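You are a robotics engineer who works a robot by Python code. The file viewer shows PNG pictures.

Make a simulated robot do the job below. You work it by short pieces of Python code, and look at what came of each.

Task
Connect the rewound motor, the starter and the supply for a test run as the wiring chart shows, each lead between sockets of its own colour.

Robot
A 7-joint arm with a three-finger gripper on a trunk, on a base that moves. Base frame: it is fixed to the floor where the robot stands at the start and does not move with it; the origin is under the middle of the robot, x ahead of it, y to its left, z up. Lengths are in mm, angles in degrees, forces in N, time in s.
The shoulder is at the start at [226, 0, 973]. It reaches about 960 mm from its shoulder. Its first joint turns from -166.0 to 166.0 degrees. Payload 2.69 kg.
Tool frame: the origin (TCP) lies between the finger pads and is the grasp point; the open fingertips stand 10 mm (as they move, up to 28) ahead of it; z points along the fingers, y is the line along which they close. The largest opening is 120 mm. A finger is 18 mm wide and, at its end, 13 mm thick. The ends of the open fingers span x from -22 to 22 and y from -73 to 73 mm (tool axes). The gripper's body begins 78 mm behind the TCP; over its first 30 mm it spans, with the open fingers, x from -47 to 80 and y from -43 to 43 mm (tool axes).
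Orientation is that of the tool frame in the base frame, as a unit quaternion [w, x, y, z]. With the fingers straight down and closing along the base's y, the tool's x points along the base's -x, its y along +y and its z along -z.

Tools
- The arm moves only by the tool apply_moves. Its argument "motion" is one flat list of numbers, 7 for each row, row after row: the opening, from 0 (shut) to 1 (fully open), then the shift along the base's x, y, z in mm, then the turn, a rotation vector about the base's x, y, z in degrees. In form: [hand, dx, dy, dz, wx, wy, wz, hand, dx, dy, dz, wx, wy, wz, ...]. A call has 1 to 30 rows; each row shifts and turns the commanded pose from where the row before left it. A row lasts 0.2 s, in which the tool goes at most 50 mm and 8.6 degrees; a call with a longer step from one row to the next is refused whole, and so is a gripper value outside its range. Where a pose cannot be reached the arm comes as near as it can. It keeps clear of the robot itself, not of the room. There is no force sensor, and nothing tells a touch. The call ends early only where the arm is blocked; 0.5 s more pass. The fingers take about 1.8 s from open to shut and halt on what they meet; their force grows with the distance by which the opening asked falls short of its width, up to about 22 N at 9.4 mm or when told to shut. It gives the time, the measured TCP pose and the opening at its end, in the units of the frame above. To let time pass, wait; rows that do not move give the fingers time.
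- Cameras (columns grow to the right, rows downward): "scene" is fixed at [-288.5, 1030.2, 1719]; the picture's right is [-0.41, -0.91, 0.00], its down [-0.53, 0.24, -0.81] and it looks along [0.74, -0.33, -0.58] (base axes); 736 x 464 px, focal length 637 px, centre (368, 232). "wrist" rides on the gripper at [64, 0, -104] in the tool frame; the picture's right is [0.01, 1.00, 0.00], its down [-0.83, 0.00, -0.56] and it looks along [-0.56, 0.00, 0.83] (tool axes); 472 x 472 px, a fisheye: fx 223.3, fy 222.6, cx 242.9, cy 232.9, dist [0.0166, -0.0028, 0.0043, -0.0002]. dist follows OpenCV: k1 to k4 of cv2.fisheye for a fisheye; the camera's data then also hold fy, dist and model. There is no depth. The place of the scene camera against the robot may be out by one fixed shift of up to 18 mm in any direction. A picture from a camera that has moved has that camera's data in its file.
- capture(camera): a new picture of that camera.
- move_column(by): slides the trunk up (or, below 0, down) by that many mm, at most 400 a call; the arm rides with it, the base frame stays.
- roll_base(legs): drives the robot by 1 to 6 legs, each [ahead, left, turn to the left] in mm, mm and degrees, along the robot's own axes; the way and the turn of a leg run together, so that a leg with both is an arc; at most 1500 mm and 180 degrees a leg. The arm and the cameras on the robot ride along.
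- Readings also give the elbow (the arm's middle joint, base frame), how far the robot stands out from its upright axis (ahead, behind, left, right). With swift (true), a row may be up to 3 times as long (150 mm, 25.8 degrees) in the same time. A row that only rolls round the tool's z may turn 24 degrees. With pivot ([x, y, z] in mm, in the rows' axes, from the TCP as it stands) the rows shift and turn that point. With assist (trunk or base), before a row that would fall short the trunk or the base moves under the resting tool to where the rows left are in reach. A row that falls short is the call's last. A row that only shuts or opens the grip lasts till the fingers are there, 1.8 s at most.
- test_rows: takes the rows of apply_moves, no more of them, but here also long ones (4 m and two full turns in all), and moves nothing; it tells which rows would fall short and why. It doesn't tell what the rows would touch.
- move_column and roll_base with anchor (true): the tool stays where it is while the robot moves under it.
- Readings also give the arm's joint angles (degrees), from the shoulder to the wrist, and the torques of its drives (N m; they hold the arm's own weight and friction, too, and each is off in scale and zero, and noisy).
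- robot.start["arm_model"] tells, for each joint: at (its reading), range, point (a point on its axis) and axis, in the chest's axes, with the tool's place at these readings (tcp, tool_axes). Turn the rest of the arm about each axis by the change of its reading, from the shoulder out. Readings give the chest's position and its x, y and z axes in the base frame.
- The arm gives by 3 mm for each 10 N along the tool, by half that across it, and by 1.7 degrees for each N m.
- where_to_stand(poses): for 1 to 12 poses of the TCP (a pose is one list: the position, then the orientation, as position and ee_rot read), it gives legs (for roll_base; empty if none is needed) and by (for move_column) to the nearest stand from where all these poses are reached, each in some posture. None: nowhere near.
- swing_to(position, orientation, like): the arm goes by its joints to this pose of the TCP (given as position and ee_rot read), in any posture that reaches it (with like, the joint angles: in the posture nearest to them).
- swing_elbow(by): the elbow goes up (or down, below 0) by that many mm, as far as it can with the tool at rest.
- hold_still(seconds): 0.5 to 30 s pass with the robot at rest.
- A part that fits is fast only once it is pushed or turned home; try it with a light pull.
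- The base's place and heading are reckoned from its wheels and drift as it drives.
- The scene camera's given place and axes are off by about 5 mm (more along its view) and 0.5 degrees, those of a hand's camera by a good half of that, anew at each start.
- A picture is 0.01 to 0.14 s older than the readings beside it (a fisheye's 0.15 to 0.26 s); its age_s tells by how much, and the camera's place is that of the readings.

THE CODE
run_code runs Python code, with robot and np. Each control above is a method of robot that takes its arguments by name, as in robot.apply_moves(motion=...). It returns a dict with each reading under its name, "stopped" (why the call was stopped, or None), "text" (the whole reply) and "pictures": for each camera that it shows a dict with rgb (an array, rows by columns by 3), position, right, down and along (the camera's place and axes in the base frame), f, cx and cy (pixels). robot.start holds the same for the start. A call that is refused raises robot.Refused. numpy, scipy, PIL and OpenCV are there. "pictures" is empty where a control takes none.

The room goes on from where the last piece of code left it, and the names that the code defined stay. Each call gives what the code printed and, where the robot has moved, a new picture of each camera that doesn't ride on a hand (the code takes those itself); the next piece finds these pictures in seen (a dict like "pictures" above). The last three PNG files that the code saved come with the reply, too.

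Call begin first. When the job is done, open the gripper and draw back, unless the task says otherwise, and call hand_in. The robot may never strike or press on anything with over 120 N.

Request:
begin()

```text
The code runs in /workdir/runs/start0.
time_s: 0.0
position: [468.8, 204.9, 1055.2]
ee_rot: [0.0, 0.001, 1.0, 0.001]
finger_gap: 119.9
joint angles: [23.0, 109.8, -48.6, 114.4, 128.7, -115.2, 108.0]
joint torques: [-0.28, 15.25, 6.28, -6.73, 0.08, 0.02, -0.05]
elbow: [540.9, -104.0, 1117.8]
trunk travel left (down, up): [-550.0, 63.0]
robot x, y, heading: [-0.2, -0.2, 0.1]
stands out: [614.0, 306.0, 306.0, 306.0]
chest position: [125.9, 0.0, 973.1]
chest axes: [[1.0, 0.0, 0.0], [0.0, 1.0, 0.0], [0.0, 0.0, 1.0]]
at 0 s; pictures: scene
```

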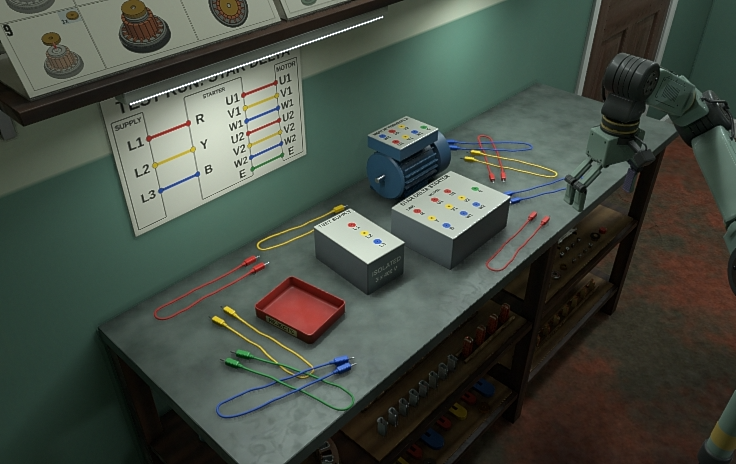

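```python
import json
s=robot.start
for k,v in s.items():
    if k!='pictures': print(k, v)
from PIL import Image
p=s['pictures']['scene']
print({k:v for k,v in p.items() if k!='rgb'})
Image.fromarray(p['rgb']).resize((736*2,464*2),Image.LANCZOS).save('scene.png')
r=robot.capture(camera='wrist')
w=r['pictures']['wrist']
print({k:v for k,v in w.items() if k!='rgb'})
Image.fromarray(w['rgb']).resize((944,944),Image.LANCZOS).save('wrist.png')
```

```text
stopped None
text time_s: 0.0
position: [468.8, 204.9, 1055.2]
ee_rot: [0.0, 0.001, 1.0, 0.001]
finger_gap: 119.9
joint angles: [23.0, 109.8, -48.6, 114.4, 128.7, -115.2, 108.0]
joint torques: [-0.28, 15.25, 6.28, -6.73, 0.08, 0.02, -0.05]
elbow: [540.9, -104.0, 1117.8]
trunk travel left (down, up): [-550.0, 63.0]
robot x, y, heading: [-0.2, -0.2, 0.1]
stands out: [614.0, 306.0, 306.0, 306.0]
chest position: [125.9, 0.0, 973.1]
chest axes: [[1.0, 0.0, 0.0], [0.0, 1.0, 0.0], [0.0, 0.0, 1.0]]
time_s 0.0
position [468.8, 204.9, 1055.2]
ee_rot [0.0, 0.001, 1.0, 0.001]
finger_gap 119.9
joint angles [23.0, 109.8, -48.6, 114.4, 128.7, -115.2, 108.0]
joint torques [-0.28, 15.25, 6.28, -6.73, 0.08, 0.02, -0.05]
elbow [540.9, -104.0, 1117.8]
trunk travel left (down, up) [-550.0, 63.0]
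robot x, y, heading [-0.2, -0.2, 0.1]
stands out [614.0, 306.0, 306.0, 306.0]
chest position [125.9, 0.0, 973.1]
chest axes [[1.0, 0.0, 0.0], [0.0, 1.0, 0.0], [0.0, 0.0, 1.0]]
arm_model {'at': [22.96, 109.84, -48.61, 114.45, 128.73, -115.17, 107.99], 'range': [[-164.0, 164.0], [-66.0, 124.0], [-147.0, 147.0], [2.0, 147.0], [-164.0, 164.0], [-115.0, 115.0], [-172.0, 172.0]], 'point': [[100.0, 0.0, 100.0], [100.0, 0.0, 0.0], [193.5, -39.6, 36.6], [414.8, -104.7, 144.1], [411.7, -6.0, 213.1], [343.1, 204.7, 317.3], [343.1, 204.7, 247.3]], 'axis': [[0.0, 0.0, -1.0], [-0.3901, -0.9208, 0.0], [0.8661, -0.367, 0.3393], [-0.4924, -0.5094, 0.7058], [-0.28, 0.8604, 0.4257], [0.9509, 0.3093, 0.0002], [0.0, 0.0006, -1.0]], 'slides': [False, False, False, False, False, False, False], 'tcp': [343.1, 204.8, 81.9], 'tool_axes': [[-1.0, -0.0005, 0.0], [-0.0005, 1.0, 0.0006], [0.0, 0.0006, -1.0]]}
{'position': array([-288.5, 1030.2, 1719. ]), 'right': array([-0.4098, -0.9122,  0.    ]), 'down': array([-0.5328,  0.2394, -0.8116]), 'along': array([ 0.7403, -0.3326, -0.5842]), 'f': 637.4, 'cx': 368.0, 'cy': 232.0, 'age_s': 0.111}
{'position': array([ 408.3,  204. , 1157.4]), 'right': array([-5.9e-03,  1.0e+00, -5.0e-04]), 'down': array([0.8319, 0.0051, 0.555 ]), 'along': array([ 0.555 ,  0.0028, -0.8319]), 'f': 223.3, 'cx': 242.9, 'cy': 232.9, 'fy': 222.6, 'dist': array([ 0.0166, -0.0028,  0.0043, -0.0002]), 'model': 'fisheye', 'age_s': 0.239}
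at 0 s; pictures: scene.png, wrist.png
```

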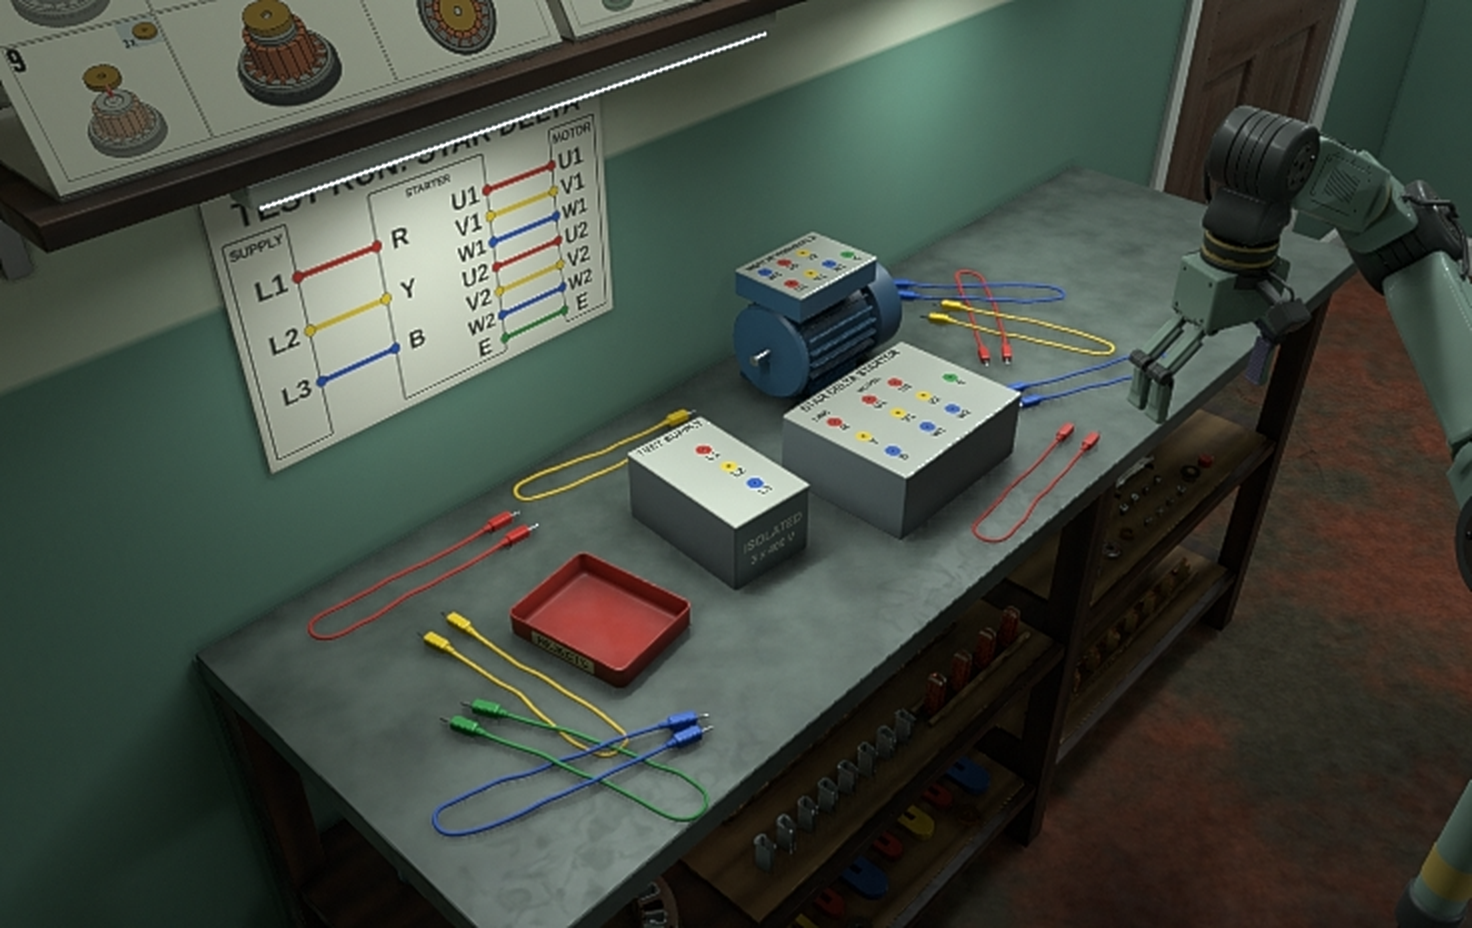

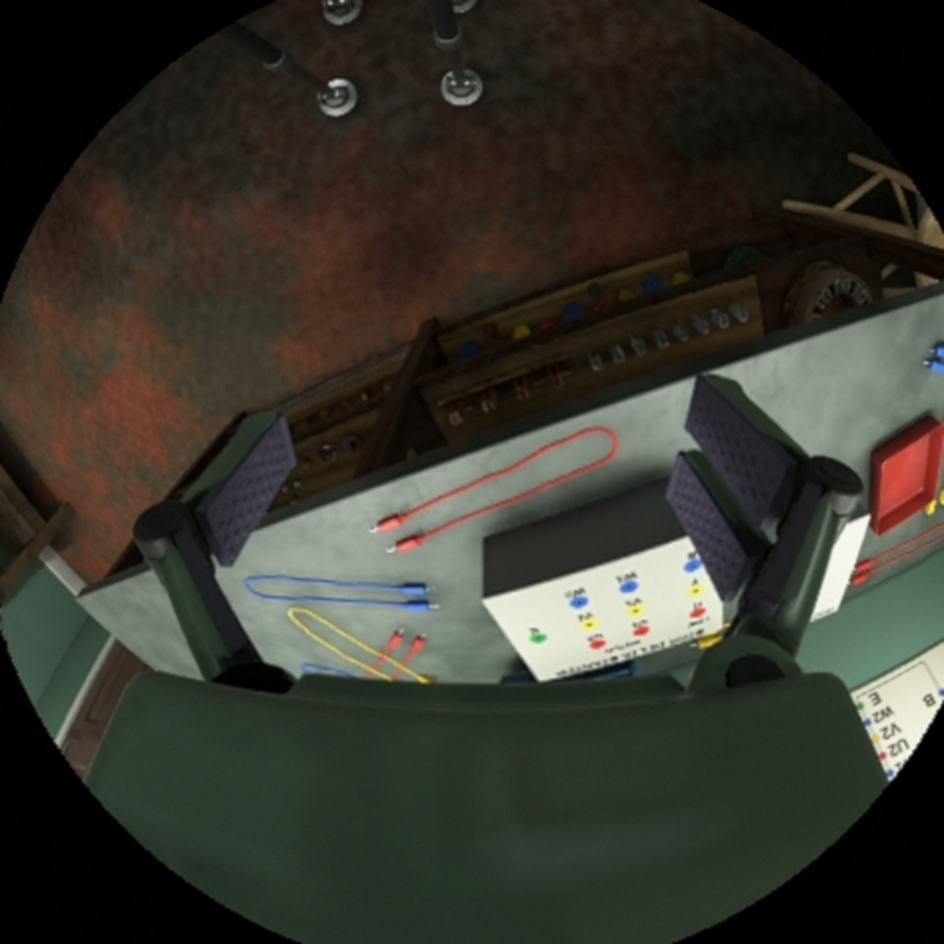

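```python
lib = r'''
import numpy as np, cv2, pickle, os
from PIL import Image, ImageDraw
from scipy.spatial.transform import Rotation as Rot, Slerp
from scipy.optimize import least_squares
np.set_printoptions(precision=2, suppress=True, linewidth=160)
A=lambda *a: np.array(a if len(a)>1 else a[0],float)
def unit(v):
    v=np.array(v,float); return v/np.linalg.norm(v,axis=-1,keepdims=True)
def q2R(q): return Rot.from_quat([q[1],q[2],q[3],q[0]]).as_matrix()
def R2q(R):
    q=Rot.from_matrix(R).as_quat(); return [float(q[3]),float(q[0]),float(q[1]),float(q[2])]
def rv(v): return Rot.from_rotvec(np.radians(np.array(v,float))).as_matrix()
def camR(c):
    M=np.stack([c['right'],c['down'],c['along']],1)
    u,s,vt=np.linalg.svd(M); return u@vt
def ray_c(c,uv):
    uv=np.array(uv,float)
    if c.get('model')=='fisheye':
        x=(uv[...,0]-c['cx'])/c['f']; y=(uv[...,1]-c['cy'])/c['fy']
        td=np.hypot(x,y)+1e-12; t=td.copy(); k=c['dist']
        for i in range(8):
            t=td/(1+k[0]*t**2+k[1]*t**4+k[2]*t**6+k[3]*t**8)
        return np.stack([x/td*np.sin(t),y/td*np.sin(t),np.cos(t)],-1)
    x=(uv[...,0]-c['cx'])/c['f']; y=(uv[...,1]-c['cy'])/c['f']
    return unit(np.stack([x,y,np.ones_like(x)],-1))
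def ray(c,uv): return ray_c(c,uv)@camR(c).T
def proj_c(c,P):
    if c.get('model')=='fisheye':
        r=np.hypot(P[...,0],P[...,1])+1e-12; t=np.arctan2(r,P[...,2]); k=c['dist']
        td=t*(1+k[0]*t**2+k[1]*t**4+k[2]*t**6+k[3]*t**8)
        return np.stack([c['cx']+c['f']*td*P[...,0]/r,c['cy']+c['fy']*td*P[...,1]/r],-1)
    return np.stack([c['cx']+c['f']*P[...,0]/P[...,2],c['cy']+c['f']*P[...,1]/P[...,2]],-1)
def proj(c,P): return proj_c(c,(np.array(P,float)-c['position'])@camR(c))
def onz(c,uv,z):
    d=ray(c,uv); t=(z-c['position'][2])/d[...,2]; return c['position']+d*t[...,None]
def tri(obs):
    M=np.zeros((3,3)); b=np.zeros(3)
    for c,uv in obs:
        d=ray(c,uv); Q=np.eye(3)-np.outer(d,d); M+=Q; b+=Q@c['position']
    P=np.linalg.solve(M,b)
    return P,[float(np.linalg.norm(proj(c,P)-np.array(uv))) for c,uv in obs]
def save(img,name,k=2):
    im=Image.fromarray(img); im.resize((int(im.width*k),int(im.height*k)),Image.LANCZOS).save(name)
def crop(img,box,k):
    im=Image.fromarray(img).crop(box); return im.resize((int(im.width*k),int(im.height*k)),Image.BICUBIC)
'''
open('lib.py','w').write(lib); exec(lib)
S0=s['pictures']['scene']; W0=w
for n,a,b in [('E',(950,377),(538,637)),('W2',(953,409),(578,602)),('W1',(928,427),(628,587)),('U2',(895,383),(597,644)),('redplug',(1090,440),(388,524)),('redplug2',(1065,432),(406,545)),('corner',(1022,393),(484,598))]:
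    print(n,tri([(S0,A(a)/2-.25),(W0,A(b)/2-.25)]))
```

```text
E (array([797.43, 258.49, 900.19]), [2.85328718402629, 3.2971269088853083])
W2 (array([737.84, 291.32, 900.48]), [2.2828347522850283, 2.804170462687891])
W1 (array([719.03, 336.35, 899.83]), [2.1376061535239814, 2.6106421104281847])
U2 (array([815.96, 324.21, 898.9 ]), [2.5173067987097038, 2.7590583800680015])
redplug (array([701.77, 108.67, 829.63]), [1.7384528411026003, 2.107023579039919])
redplug2 (array([733.55, 122.57, 825.77]), [1.5377077494661051, 1.8069540995929705])
corner (array([725.95, 203.81, 905.24]), [2.7703527250158997, 3.597494942059972])
at 0 s; pictures: none, as the robot has not moved
```

```python
lib2=r'''
def ortho(c,z,x0,x1,y0,y1,k=1.0,grid=100,img=None):
    # view from above: up = +x, left = +y
    xs=np.arange(x1,x0,-1/k); ys=np.arange(y1,y0,-1/k)
    Y,X=np.meshgrid(ys,xs)
    P=np.stack([X,Y,np.full_like(X,z)],-1)
    uv=proj(c,P).astype(np.float32)
    out=cv2.remap(c['rgb'] if img is None else img,uv[...,0],uv[...,1],cv2.INTER_CUBIC)
    im=Image.fromarray(out); d=ImageDraw.Draw(im,'RGBA')
    if grid:
        for x in np.arange(np.ceil(x0/grid)*grid,x1,grid):
            d.line([(0,(x1-x)*k),(im.width,(x1-x)*k)],fill=(255,255,255,60)); d.text((2,(x1-x)*k),str(int(x)),fill=(255,255,0,255))
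        for y in np.arange(np.ceil(y0/grid)*grid,y1,grid):
            d.line([((y1-y)*k,0),((y1-y)*k,im.height)],fill=(255,255,255,60)); d.text(((y1-y)*k+2,2),str(int(y)),fill=(255,255,0,255))
    return im
'''
open('lib.py','a').write(lib2); exec(lib2)
ortho(S0,820,200,1500,-600,1400,0.75).save('top.png')
crop(S0['rgb'],(350,100,600,290),6).save('c1.png')
crop(S0['rgb'],(130,200,400,440),5).save('c2.png')
```

```text
at 0 s; pictures: top.png, c1.png, c2.png
```

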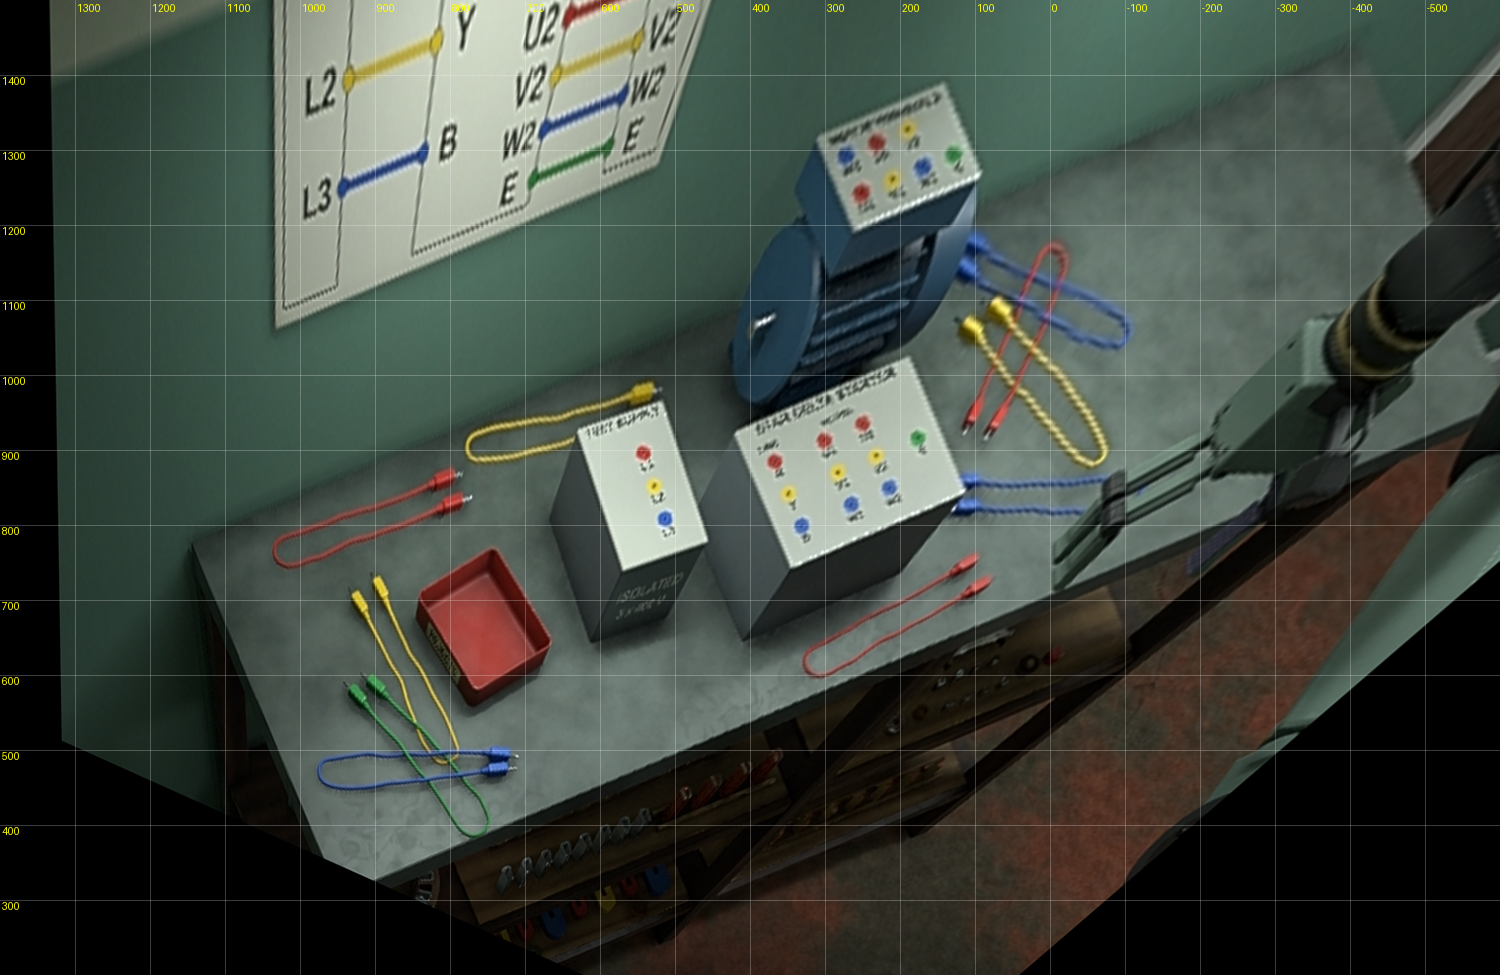

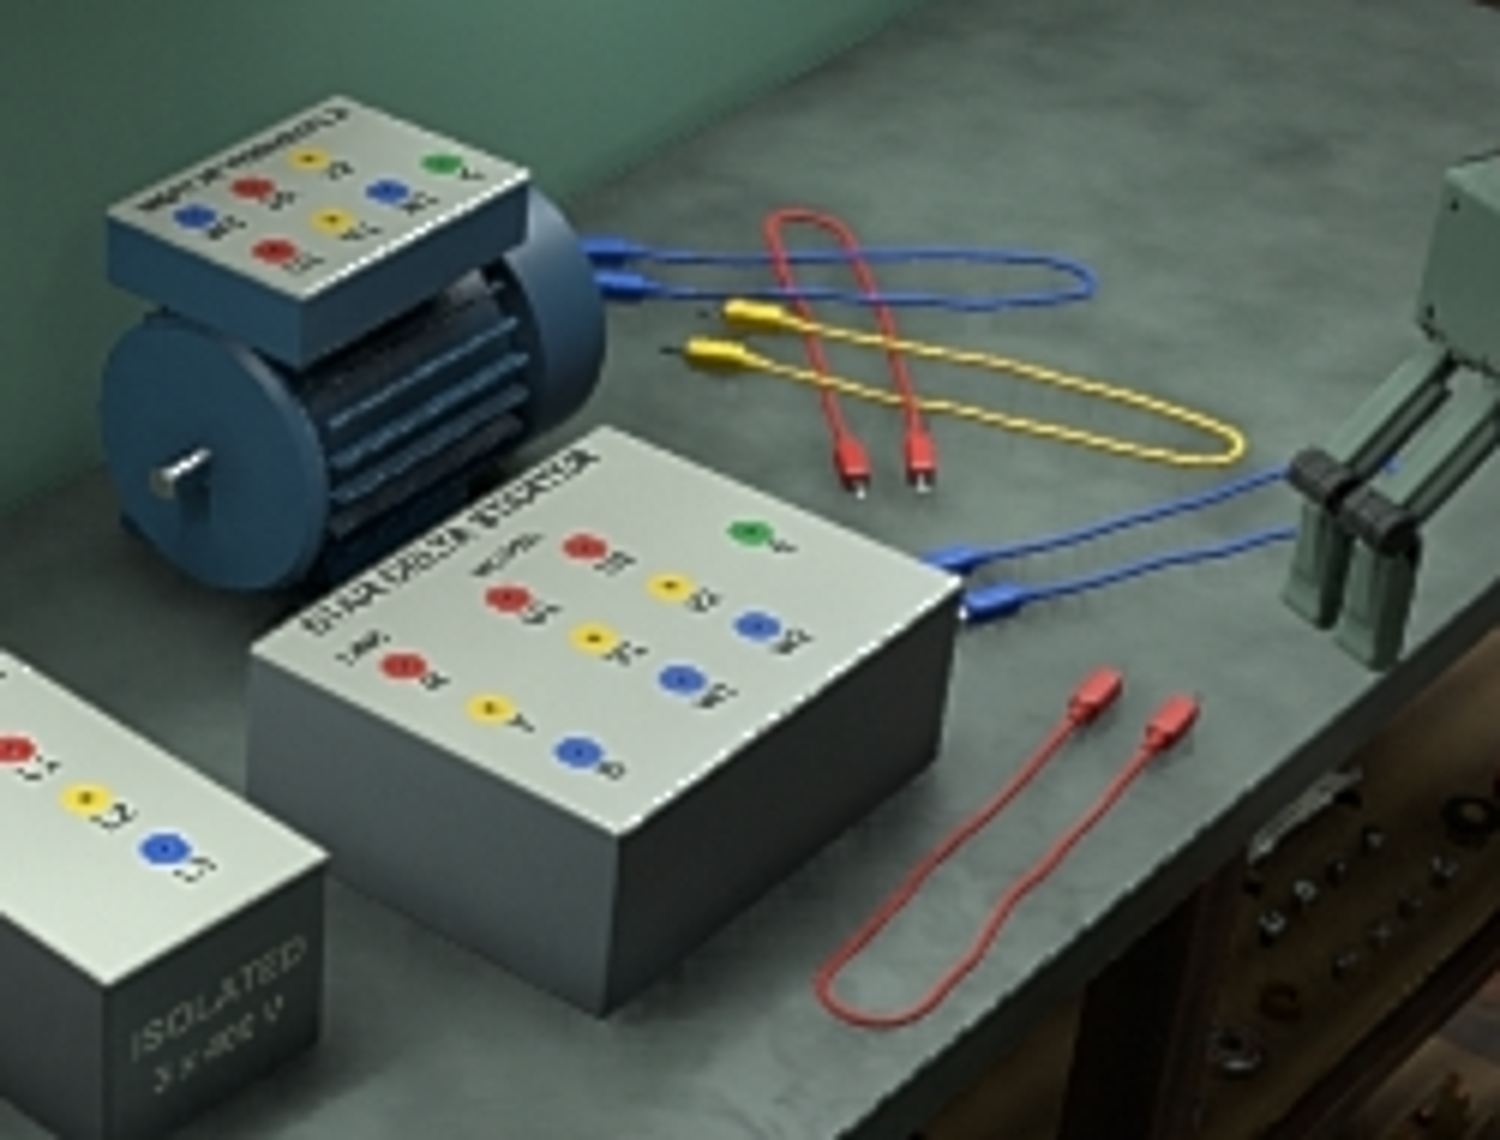

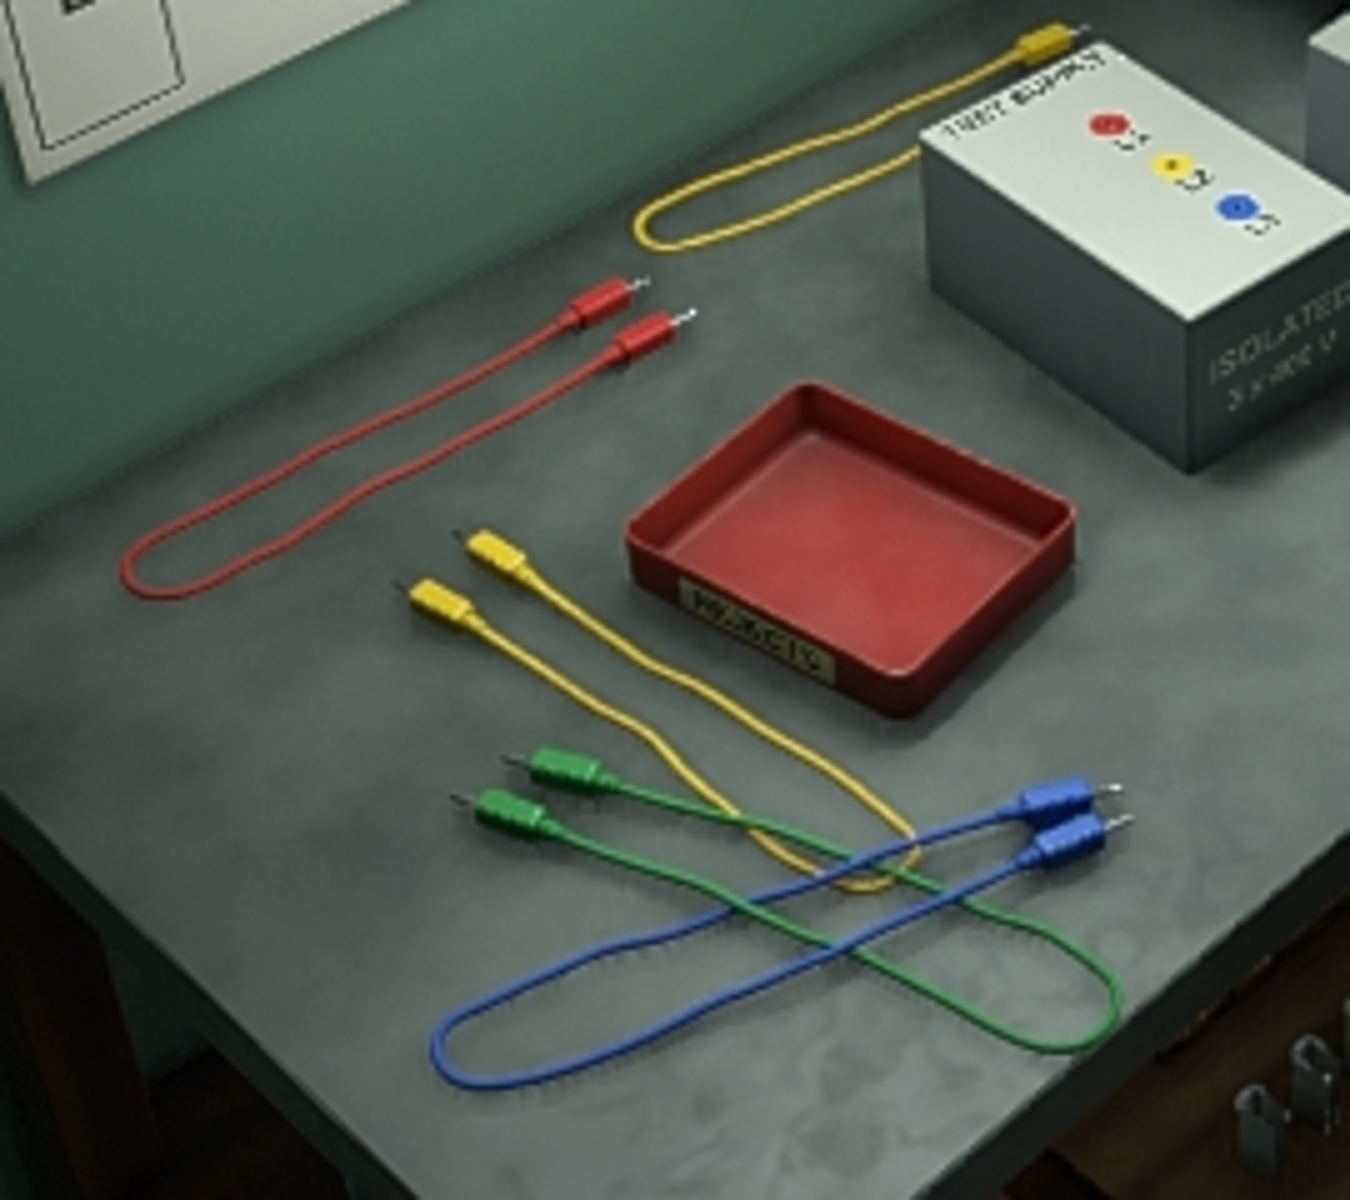

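```python
lib3=r'''
ANG=22.3
RB=rv([0,0,ANG])
def B2W(p): return np.array(p,float)@RB.T
def W2B(p): return np.array(p,float)@RB
ST={}
def upd(r):
    ST['r']=r; ST['p']=A(r['position']); ST['R']=q2R(r['ee_rot']); ST['q']=A(r['joint angles']); ST['gap']=r['finger_gap']
    if r.get('stopped'): print('STOPPED:',r['stopped'])
    return r
def state():
    r=ST['r']; Rb=RB.T@ST['R']
    print('t',r['time_s'],'pB',W2B(ST['p']),'z',Rb[:,2],'x',Rb[:,0],'gap',ST['gap'],'q',ST['q'],'elbowB',W2B(r['elbow']),'base',r['robot x, y, heading'],'chest',r['chest position'][2])
'''
open('lib.py','a').write(lib3); exec(lib3)
upd(robot.move_column(by=55)); state()
r=upd(robot.roll_base(legs=[[0,0,22.3],[230,60,0]])); state(); print(r['text'])
```

```text
t 1.3 pB [ 511.73   12.02 1108.9 ] z [ 0.  0. -1.] x [-0.92  0.38  0.  ] gap 119.9 q [  22.9  109.9  -48.5  114.2  128.8 -115.4  108. ] elbowB [ 461.76 -301.68 1172.3 ] base [-0.2, -0.2, 0.1] chest 1025.6
t 4.4 pB [ 699.22  261.75 1109.7 ] z [ 0.  0. -1.] x [-1.  0.  0.] gap 119.9 q [  22.9  110.   -48.5  114.2  128.8 -115.4  108. ] elbowB [ 770.43  -46.09 1171.9 ] base [189.0, 139.0, 21.8] chest 1025.6
time_s: 4.4
position: [547.6, 507.5, 1109.7]
ee_rot: [0.0, -0.192, 0.981, 0.0]
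finger_gap: 119.9
joint angles: [22.9, 110.0, -48.5, 114.2, 128.8, -115.4, 108.0]
joint torques: [-0.13, 15.29, 6.11, -6.98, 0.05, -0.01, -0.03]
elbow: [730.3, 249.7, 1171.9]
trunk travel left (down, up): [-603.0, 10.0]
robot x, y, heading: [189.0, 139.0, 21.8]
stands out: [615.0, 306.0, 306.0, 306.0]
chest position: [306.3, 189.0, 1025.6]
chest axes: [[0.9267, 0.3758, -0.0004], [-0.3758, 0.9267, -0.0002], [0.0003, 0.0003, 1.0]]
at 4 s; pictures: scene
```

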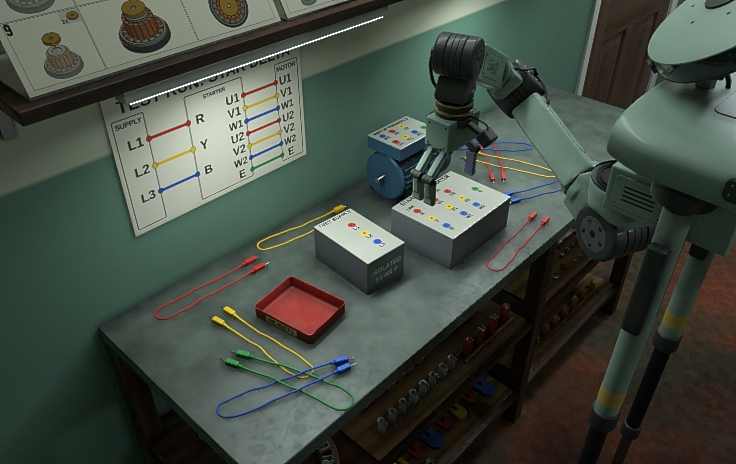

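```python
lib4=r'''
AM=robot.start['arm_model']
_at=A(AM['at']); _pt=A(AM['point']); _ax=unit(A(AM['axis'])); _tcp=A(AM['tcp']); _tR=A(AM['tool_axes']).T
QLO=A(AM['range'])[:,0]; QHI=A(AM['range'])[:,1]
def _rot(a,t):
    K=np.array([[0,-a[2],a[1]],[a[2],0,-a[0]],[-a[1],a[0],0]]); return np.eye(3)+np.sin(t)*K+(1-np.cos(t))*K@K
def chest():
    r=ST['r']; return A(r['chest position']),A(r['chest axes']).T
def fk(q,ch=None,full=False):
    cp,cR=ch or chest()
    R=cR.copy(); t=cp.copy(); pts=[]; axs=[]
    for i in range(7):
        pts.append(R@_pt[i]+t); axs.append(R@_ax[i])
        Ri=_rot(_ax[i],np.radians(q[i]-_at[i])); t=R@(_pt[i]-Ri@_pt[i])+t; R=R@Ri
    if full: return R@_tcp+t,R@_tR,np.array(pts),np.array(axs)
    return R@_tcp+t,R@_tR
def ik(p,R,q0,ch=None,it=60,center=0.0):
    q=np.array(q0,float)
    for k in range(it):
        pp,RR,pts,axs=fk(q,ch,True)
        e=np.r_[(p-pp)/300,Rot.from_matrix(R@RR.T).as_rotvec()]
        J=np.vstack([np.cross(axs,pp-pts).T/300,axs.T])
        mid=(QLO+QHI)/2; h=(QHI-QLO)/2
        Ji=J.T@np.linalg.inv(J@J.T+1e-3*np.eye(6))
        dq=Ji@e
        if center and k<it-10:
            g=-((q-mid)/h)**5*center
            dq+=(np.eye(7)-Ji@J)@g
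        n=np.abs(dq).max()
        if n>0.3: dq*=0.3/n
        q=np.clip(q+np.degrees(dq),QLO,QHI)
        if not center and np.linalg.norm(e)<2e-4: break
    pp,RR=fk(q,ch)
    return q,np.linalg.norm(p-pp)+5*np.degrees(Rot.from_matrix(R@RR.T).magnitude())
def margin(q): return float(np.min(np.minimum(q-QLO,QHI-q)))
def iks(p,R,n=25,ch=None,seed=0):
    rng=np.random.default_rng(seed); out=[]
    for i in range(n):
        q,e=ik(p,R,rng.uniform(QLO,QHI),ch,it=80,center=0.4)
        if e<2 and all(np.abs(q-o).max()>15 for o in out): out.append(q)
    return sorted(out,key=lambda q:-margin(q))
def toolR(head,tilt,camup=True,roll=0):
    # bench frame heading (deg from +u toward +v) of fingers, tilt from straight down; camup: camera on the upper side
    h=A(np.cos(np.radians(head)),np.sin(np.radians(head)),0); ez=A(0,0,1); t=np.radians(tilt)
    z=h*np.sin(t)-ez*np.cos(t); x=h*np.cos(t)+ez*np.sin(t)
    if not camup: x=-x
    return RB@np.stack([x,np.cross(z,x),z],1)@rv([0,0,roll])
GR={'g':1.0}
def rows_to(p0,R0,p1,R1,g,step=30,astep=7):
    d=p1-p0; w=np.degrees(Rot.from_matrix(R1@R0.T).as_rotvec())
    n=int(max(1,np.ceil(np.linalg.norm(d)/step),np.ceil(np.linalg.norm(w)/astep)))
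    return [[g,*(d/n),*(w/n)] for i in range(n)]
def run_rows(rows,**kw):
    for i in range(0,len(rows),30):
        r=upd(robot.apply_moves(motion=[float(x) for row in rows[i:i+30] for x in row],**kw))
        if r.get('stopped'): break
    return r
def test(rows):
    return robot.test_rows(motion=[float(x) for row in rows for x in row])['text']
def goto(p,R=None,g=None,step=30,astep=7,quiet=False):
    if g is not None: GR['g']=g
    p=np.array(p,float); R=ST['R'] if R is None else R
    r=run_rows(rows_to(ST['p'],ST['R'],p,R,GR['g'],step,astep))
    e=np.linalg.norm(ST['p']-p); a=np.degrees(Rot.from_matrix(R@ST['R'].T).magnitude())
    if (e>2 or a>1.0) and not quiet: print('goto off by',(W2B(ST['p']-p)),round(a,2), r['text'][:200] if e>5 else '')
    return e,a
def gotoB(p,R=None,**k): return goto(B2W(p),R,**k)
PICS=[]
def cap(cam='wrist',wait=0):
    if wait: upd(robot.hold_still(seconds=wait))
    r=robot.capture(camera=cam); c=r['pictures'][cam]
    if 'position' in r: upd(r)
    c['tp']=ST['p'].copy(); c['tR']=ST['R'].copy(); c['gap']=ST['gap']; c['q']=ST['q'].copy(); c['i']=len(PICS); PICS.append(c); return c
'''
open('lib.py','a').write(lib4); exec(lib4)
print(fk(ST['q']),ST['p'],ST['R'])
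print('zero cfg',fk(np.zeros(7),(np.zeros(3),np.eye(3)),True))
for nm,p,R in [('ins starter front',(850,-10,930),toolR(0,55)),('ins motor right',(1050,-100,1020),toolR(90,55)),('pick red',(708,-171,840),toolR(-90,35,False)),('pick blue L',(730,490,840),toolR(-110,35,False)),('pick yel L',(1002,573,840),toolR(10,35,False))]:
    print(nm)
    for q in iks(B2W(p),R): print('  ',q,round(margin(q)),W2B(fk(q,None,True)[2][3]))
```

```text
(array([ 547.63,  507.6 , 1109.06]), array([[-0.93, -0.38,  0.  ],
       [-0.38,  0.93, -0.  ],
       [-0.  , -0.  , -1.  ]])) [ 547.6  507.5 1109.7] [[-0.93 -0.38  0.  ]
 [-0.38  0.93  0.  ]
 [-0.    0.   -1.  ]]
zero cfg (array([  99.73,   -0.08, -955.41]), array([[-1., -0., -0.],
       [-0.,  1., -0.],
       [ 0., -0., -1.]]), array([[ 100.  ,    0.  ,  100.  ],
       [ 100.  ,    0.  ,    0.  ],
       [  99.97,    0.01, -107.94],
       [ 135.2 ,   -0.08, -359.98],
       [  99.85,   -0.05, -475.14],
       [  99.77,   -0.05, -720.01],
       [  99.73,   -0.05, -790.01]]), array([[ 0.,  0., -1.],
       [-0., -1.,  0.],
       [-0., -0., -1.],
       [ 0., -1.,  0.],
       [-0., -0., -1.],
       [ 0., -1.,  0.],
       [-0., -0., -1.]]))
ins starter front
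ins motor right
   [ 49.75  98.06 -80.84  38.7  -35.38 105.66 -86.16] 9 [ 710.46 -191.73 1081.57]
   [  46.87   90.51  -57.82   38.63  123.26 -111.52   99.72] 3 [ 721.89 -185.01 1047.5 ]
pick red
pick blue L
   [-91.59 100.77 105.95  65.29  50.2  106.82 -42.52] 8 [ 480.57  414.42 1083.09]
   [ -30.07  103.65 -110.9    65.31  -56.21  110.36   21.12] 5 [ 744.71  262.41 1098.16]
   [ -92.83   94.09   95.15   65.28 -120.57 -112.4   133.32] 3 [ 473.9   418.76 1047.89]
pick yel L
   [-17.58  85.23 -81.32  65.93  48.74 -85.    72.23] 30 [ 787.55  198.59 1000.75]
   [ -17.55   96.3   -98.54   65.96 -115.1    75.7  -101.61] 28 [ 786.87  198.23 1059.73]
   [ -73.63   66.93   47.14   65.94  122.97   80.47 -165.11] 7 [577.17 377.17 906.35]
   [ -81.01  102.92  109.37   65.95   62.38   43.79 -167.02] 5 [ 544.55  401.87 1094.45]
at 4 s; pictures: none, as the robot has not moved
```

```python
c=cap(); save(c['rgb'],'w0.png')
rows=rows_to(ST['p'],ST['R'],B2W([800,60,1030]),toolR(0,0,False),1.0)
print(test(rows))
```

```text
every row is in reach
at 4 s; pictures: scene, w0.png
```

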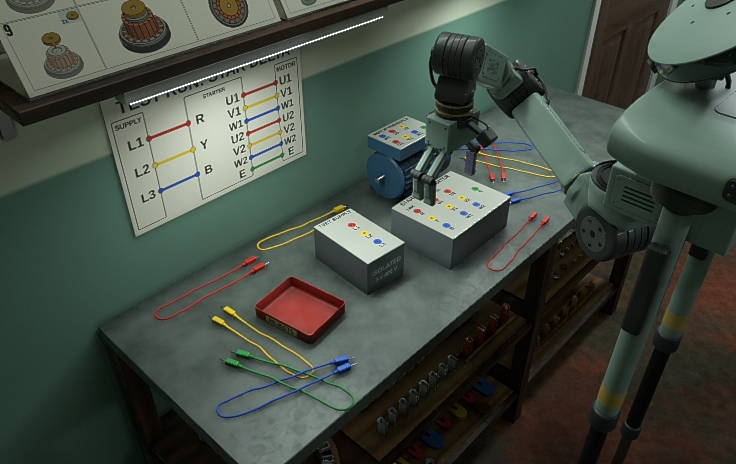

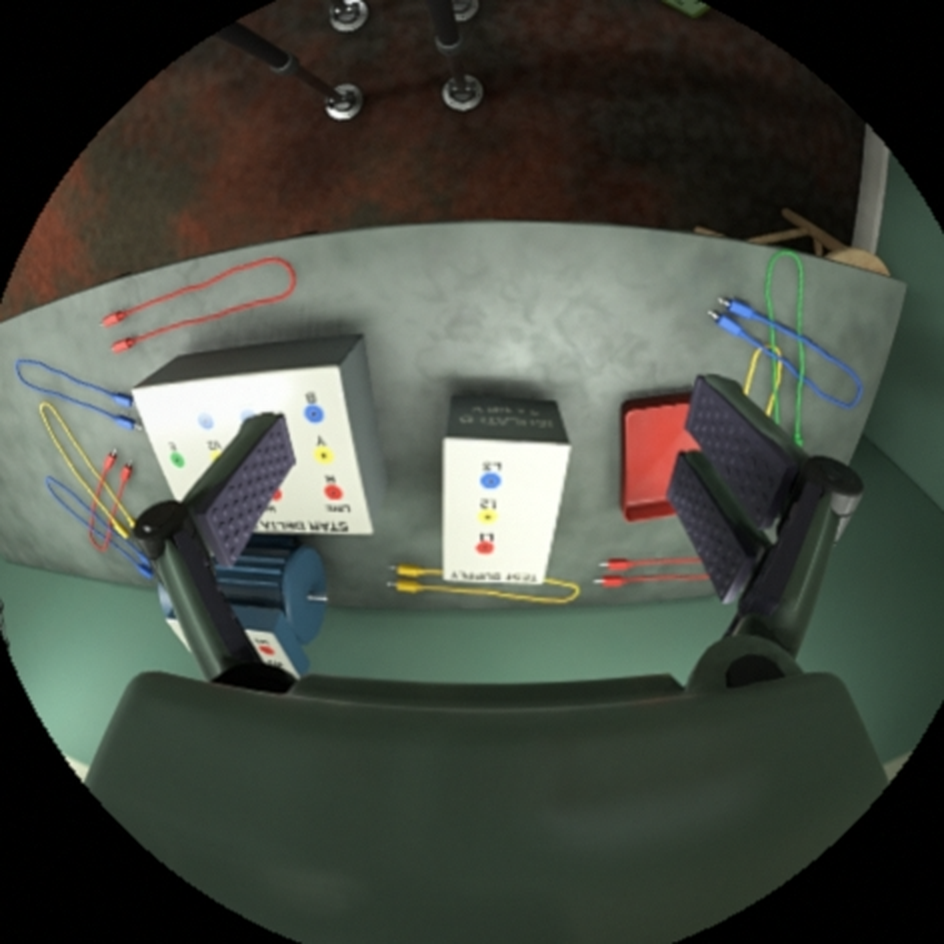

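```python
cal=[c]
gotoB([840,20,1030],toolR(0,0,False)); state()
c=cap(wait=0.5); cal.append(c); save(c['rgb'],'w1.png')
gotoB([860,0,965],toolR(0,0,False)); state()
c=cap(wait=0.5); cal.append(c); save(c['rgb'],'w2.png')
```

```text
t 7.0 pB [ 840.83   20.15 1029.6 ] z [-0.  0. -1.] x [-1.  0.  0.] gap 119.9 q [  67.5  109.1  -63.9  113.4  118.8 -104.5   54.1] elbowB [ 612.55 -237.61 1158.9 ] base [189.5, 139.3, 21.8] chest 1024.9
t 8.7 pB [861.18  -0.08 964.8 ] z [-0.  0. -1.] x [-1. -0.  0.] gap 119.9 q [  68.3  103.4  -71.1  115.4  110.8 -100.7   50.8] elbowB [ 614.59 -253.47 1121.3 ] base [189.5, 139.3, 21.8] chest 1028.0
at 9 s; pictures: scene, w1.png, w2.png
```

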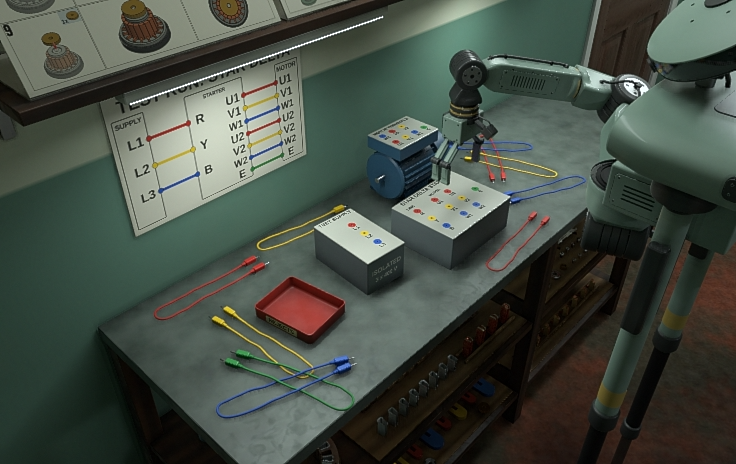

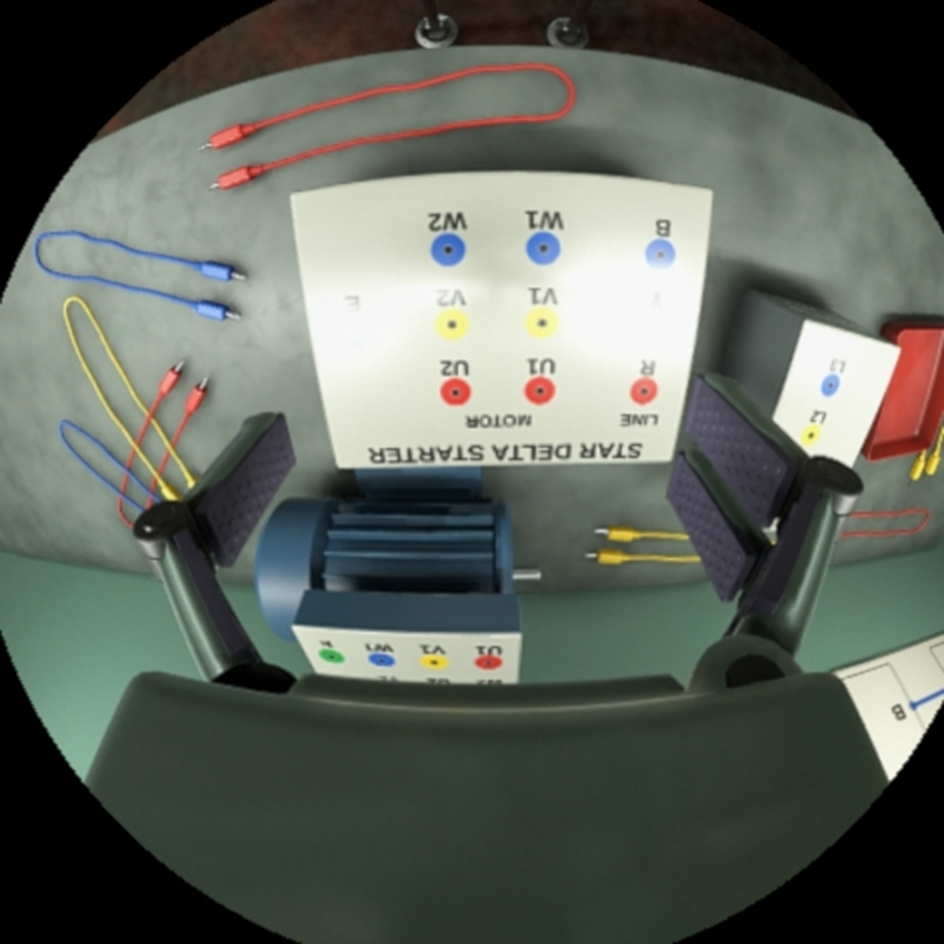

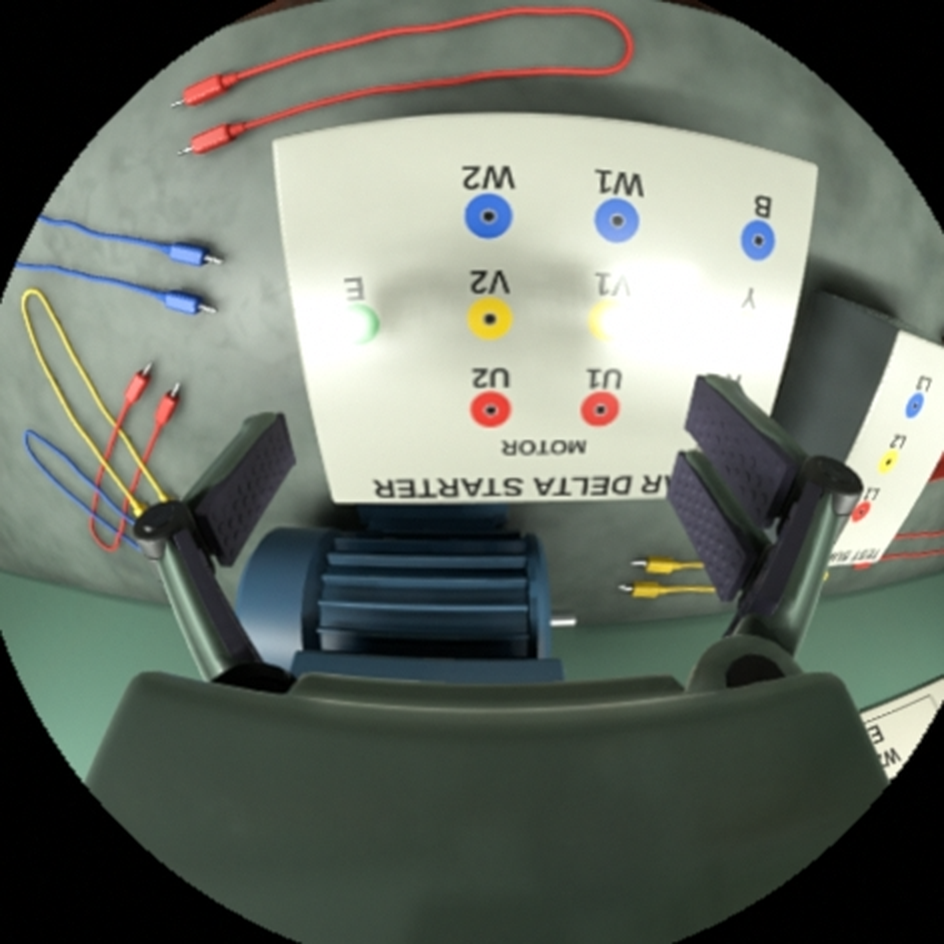

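```python
def safe_goto(pB,R,g=None,**k):
    rows=rows_to(ST['p'],ST['R'],B2W(pB),R,GR['g'],60,15)
    t=test(rows[:30])
    if 'every row' not in t:
        print('NOT OK',pB,t); return False
    gotoB(pB,R,g=g,**k); return True
for p,R in [([820,40,960],toolR(45,0,False)),([830,50,970],toolR(90,0,False)),([830,20,980],toolR(90,20,False)),([820,0,950],toolR(0,15,False)),([830,60,960],toolR(-45,0,False)),([840,30,975],toolR(-90,0,False)),([840,20,975],toolR(-135,0,False)),([850,40,975],toolR(-180,0,False))]:
    if safe_goto(p,R):
        state(); c=cap(wait=0.5); cal.append(c)
def sheet(cs,name,k=1,n=4):
    W=int(cs[0]['rgb'].shape[1]*k); H=int(cs[0]['rgb'].shape[0]*k)
    im=Image.new('RGB',(W*min(n,len(cs)),H*((len(cs)+n-1)//n)))
    for i,c in enumerate(cs): im.paste(Image.fromarray(c['rgb']).resize((W,H),Image.LANCZOS),(W*(i%n),H*(i//n)))
    im.save(name)
sheet(cal[3:],'sheet.png')
```

```text
t 11.0 pB [819.93  40.07 958.7 ] z [-0.  0. -1.] x [-0.71 -0.71 -0.  ] gap 119.9 q [ 67.8 103.7 -68.4 123.8 113.7 -99.4  15.3] elbowB [ 616.38 -252.26 1123.4 ] base [189.5, 139.3, 21.8] chest 1024.2
t 13.3 pB [831.35  50.52 970.6 ] z [ 0. -0. -1.] x [ 0.01 -1.    0.  ] gap 119.9 q [  65.1  104.5  -68.5  121.5  113.7 -100.   -29.3] elbowB [ 627.6  -241.51 1131.7 ] base [189.5, 139.3, 21.8] chest 1028.1
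t 14.8 pB [828.9   19.53 980.  ] z [ 0.    0.35 -0.94] x [ 0.01 -0.94 -0.35] gap 119.9 q [ 74.7  92.4 -62.8 118.4 119.5 -97.  -39.5] elbowB [ 577.07 -281.42 1056.9 ] base [189.5, 139.3, 21.8] chest 1023.9
t 18.3 pB [819.08  -1.52 950.3 ] z [ 0.26 -0.   -0.96] x [-0.96 -0.   -0.26] gap 119.9 q [ 84.5 109.4 -68.8 134.7 106.  -81.7  54.7] elbowB [ 519.39 -271.06 1157.9 ] base [189.5, 139.3, 21.8] chest 1026.1
t 20.6 pB [829.66  61.69 961.  ] z [ 0.  0. -1.] x [-0.7   0.71 -0.  ] gap 119.9 q [ 66.1 110.7 -72.5 122.3 116.5 -92.8 105.3] elbowB [ 619.02 -232.37 1165.7 ] base [189.5, 139.3, 21.8] chest 1026.6
goto off by [ 0.03 -1.53 -2.  ] 0.13 
t 23.0 pB [840.03  28.47 973.  ] z [ 0.  0. -1.] x [0. 1. 0.] gap 119.9 q [ 69.4 110.7 -71.8 119.2 116.9 -94.7 144.2] elbowB [ 604.81 -241.46 1166.2 ] base [189.5, 139.3, 21.8] chest 1026.2
NOT OK [840, 20, 975] would fall short: row 3 (row 3: the arm would meet the robot's body; short by 2.0 mm and 11.0 degrees; another posture of the arm reaches the last pose; with assist the robot looks for a place from which the rows are in reach)
NOT OK [850, 40, 975] would fall short: row 3, 4, 5, 6 (row 3: the arm would meet the robot's body; short by 2.0 mm and 13.0 degrees; another posture of the arm reaches the last pose; with assist the robot looks for a place from which the rows are in reach)
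at 24 s; pictures: scene, sheet.png
```

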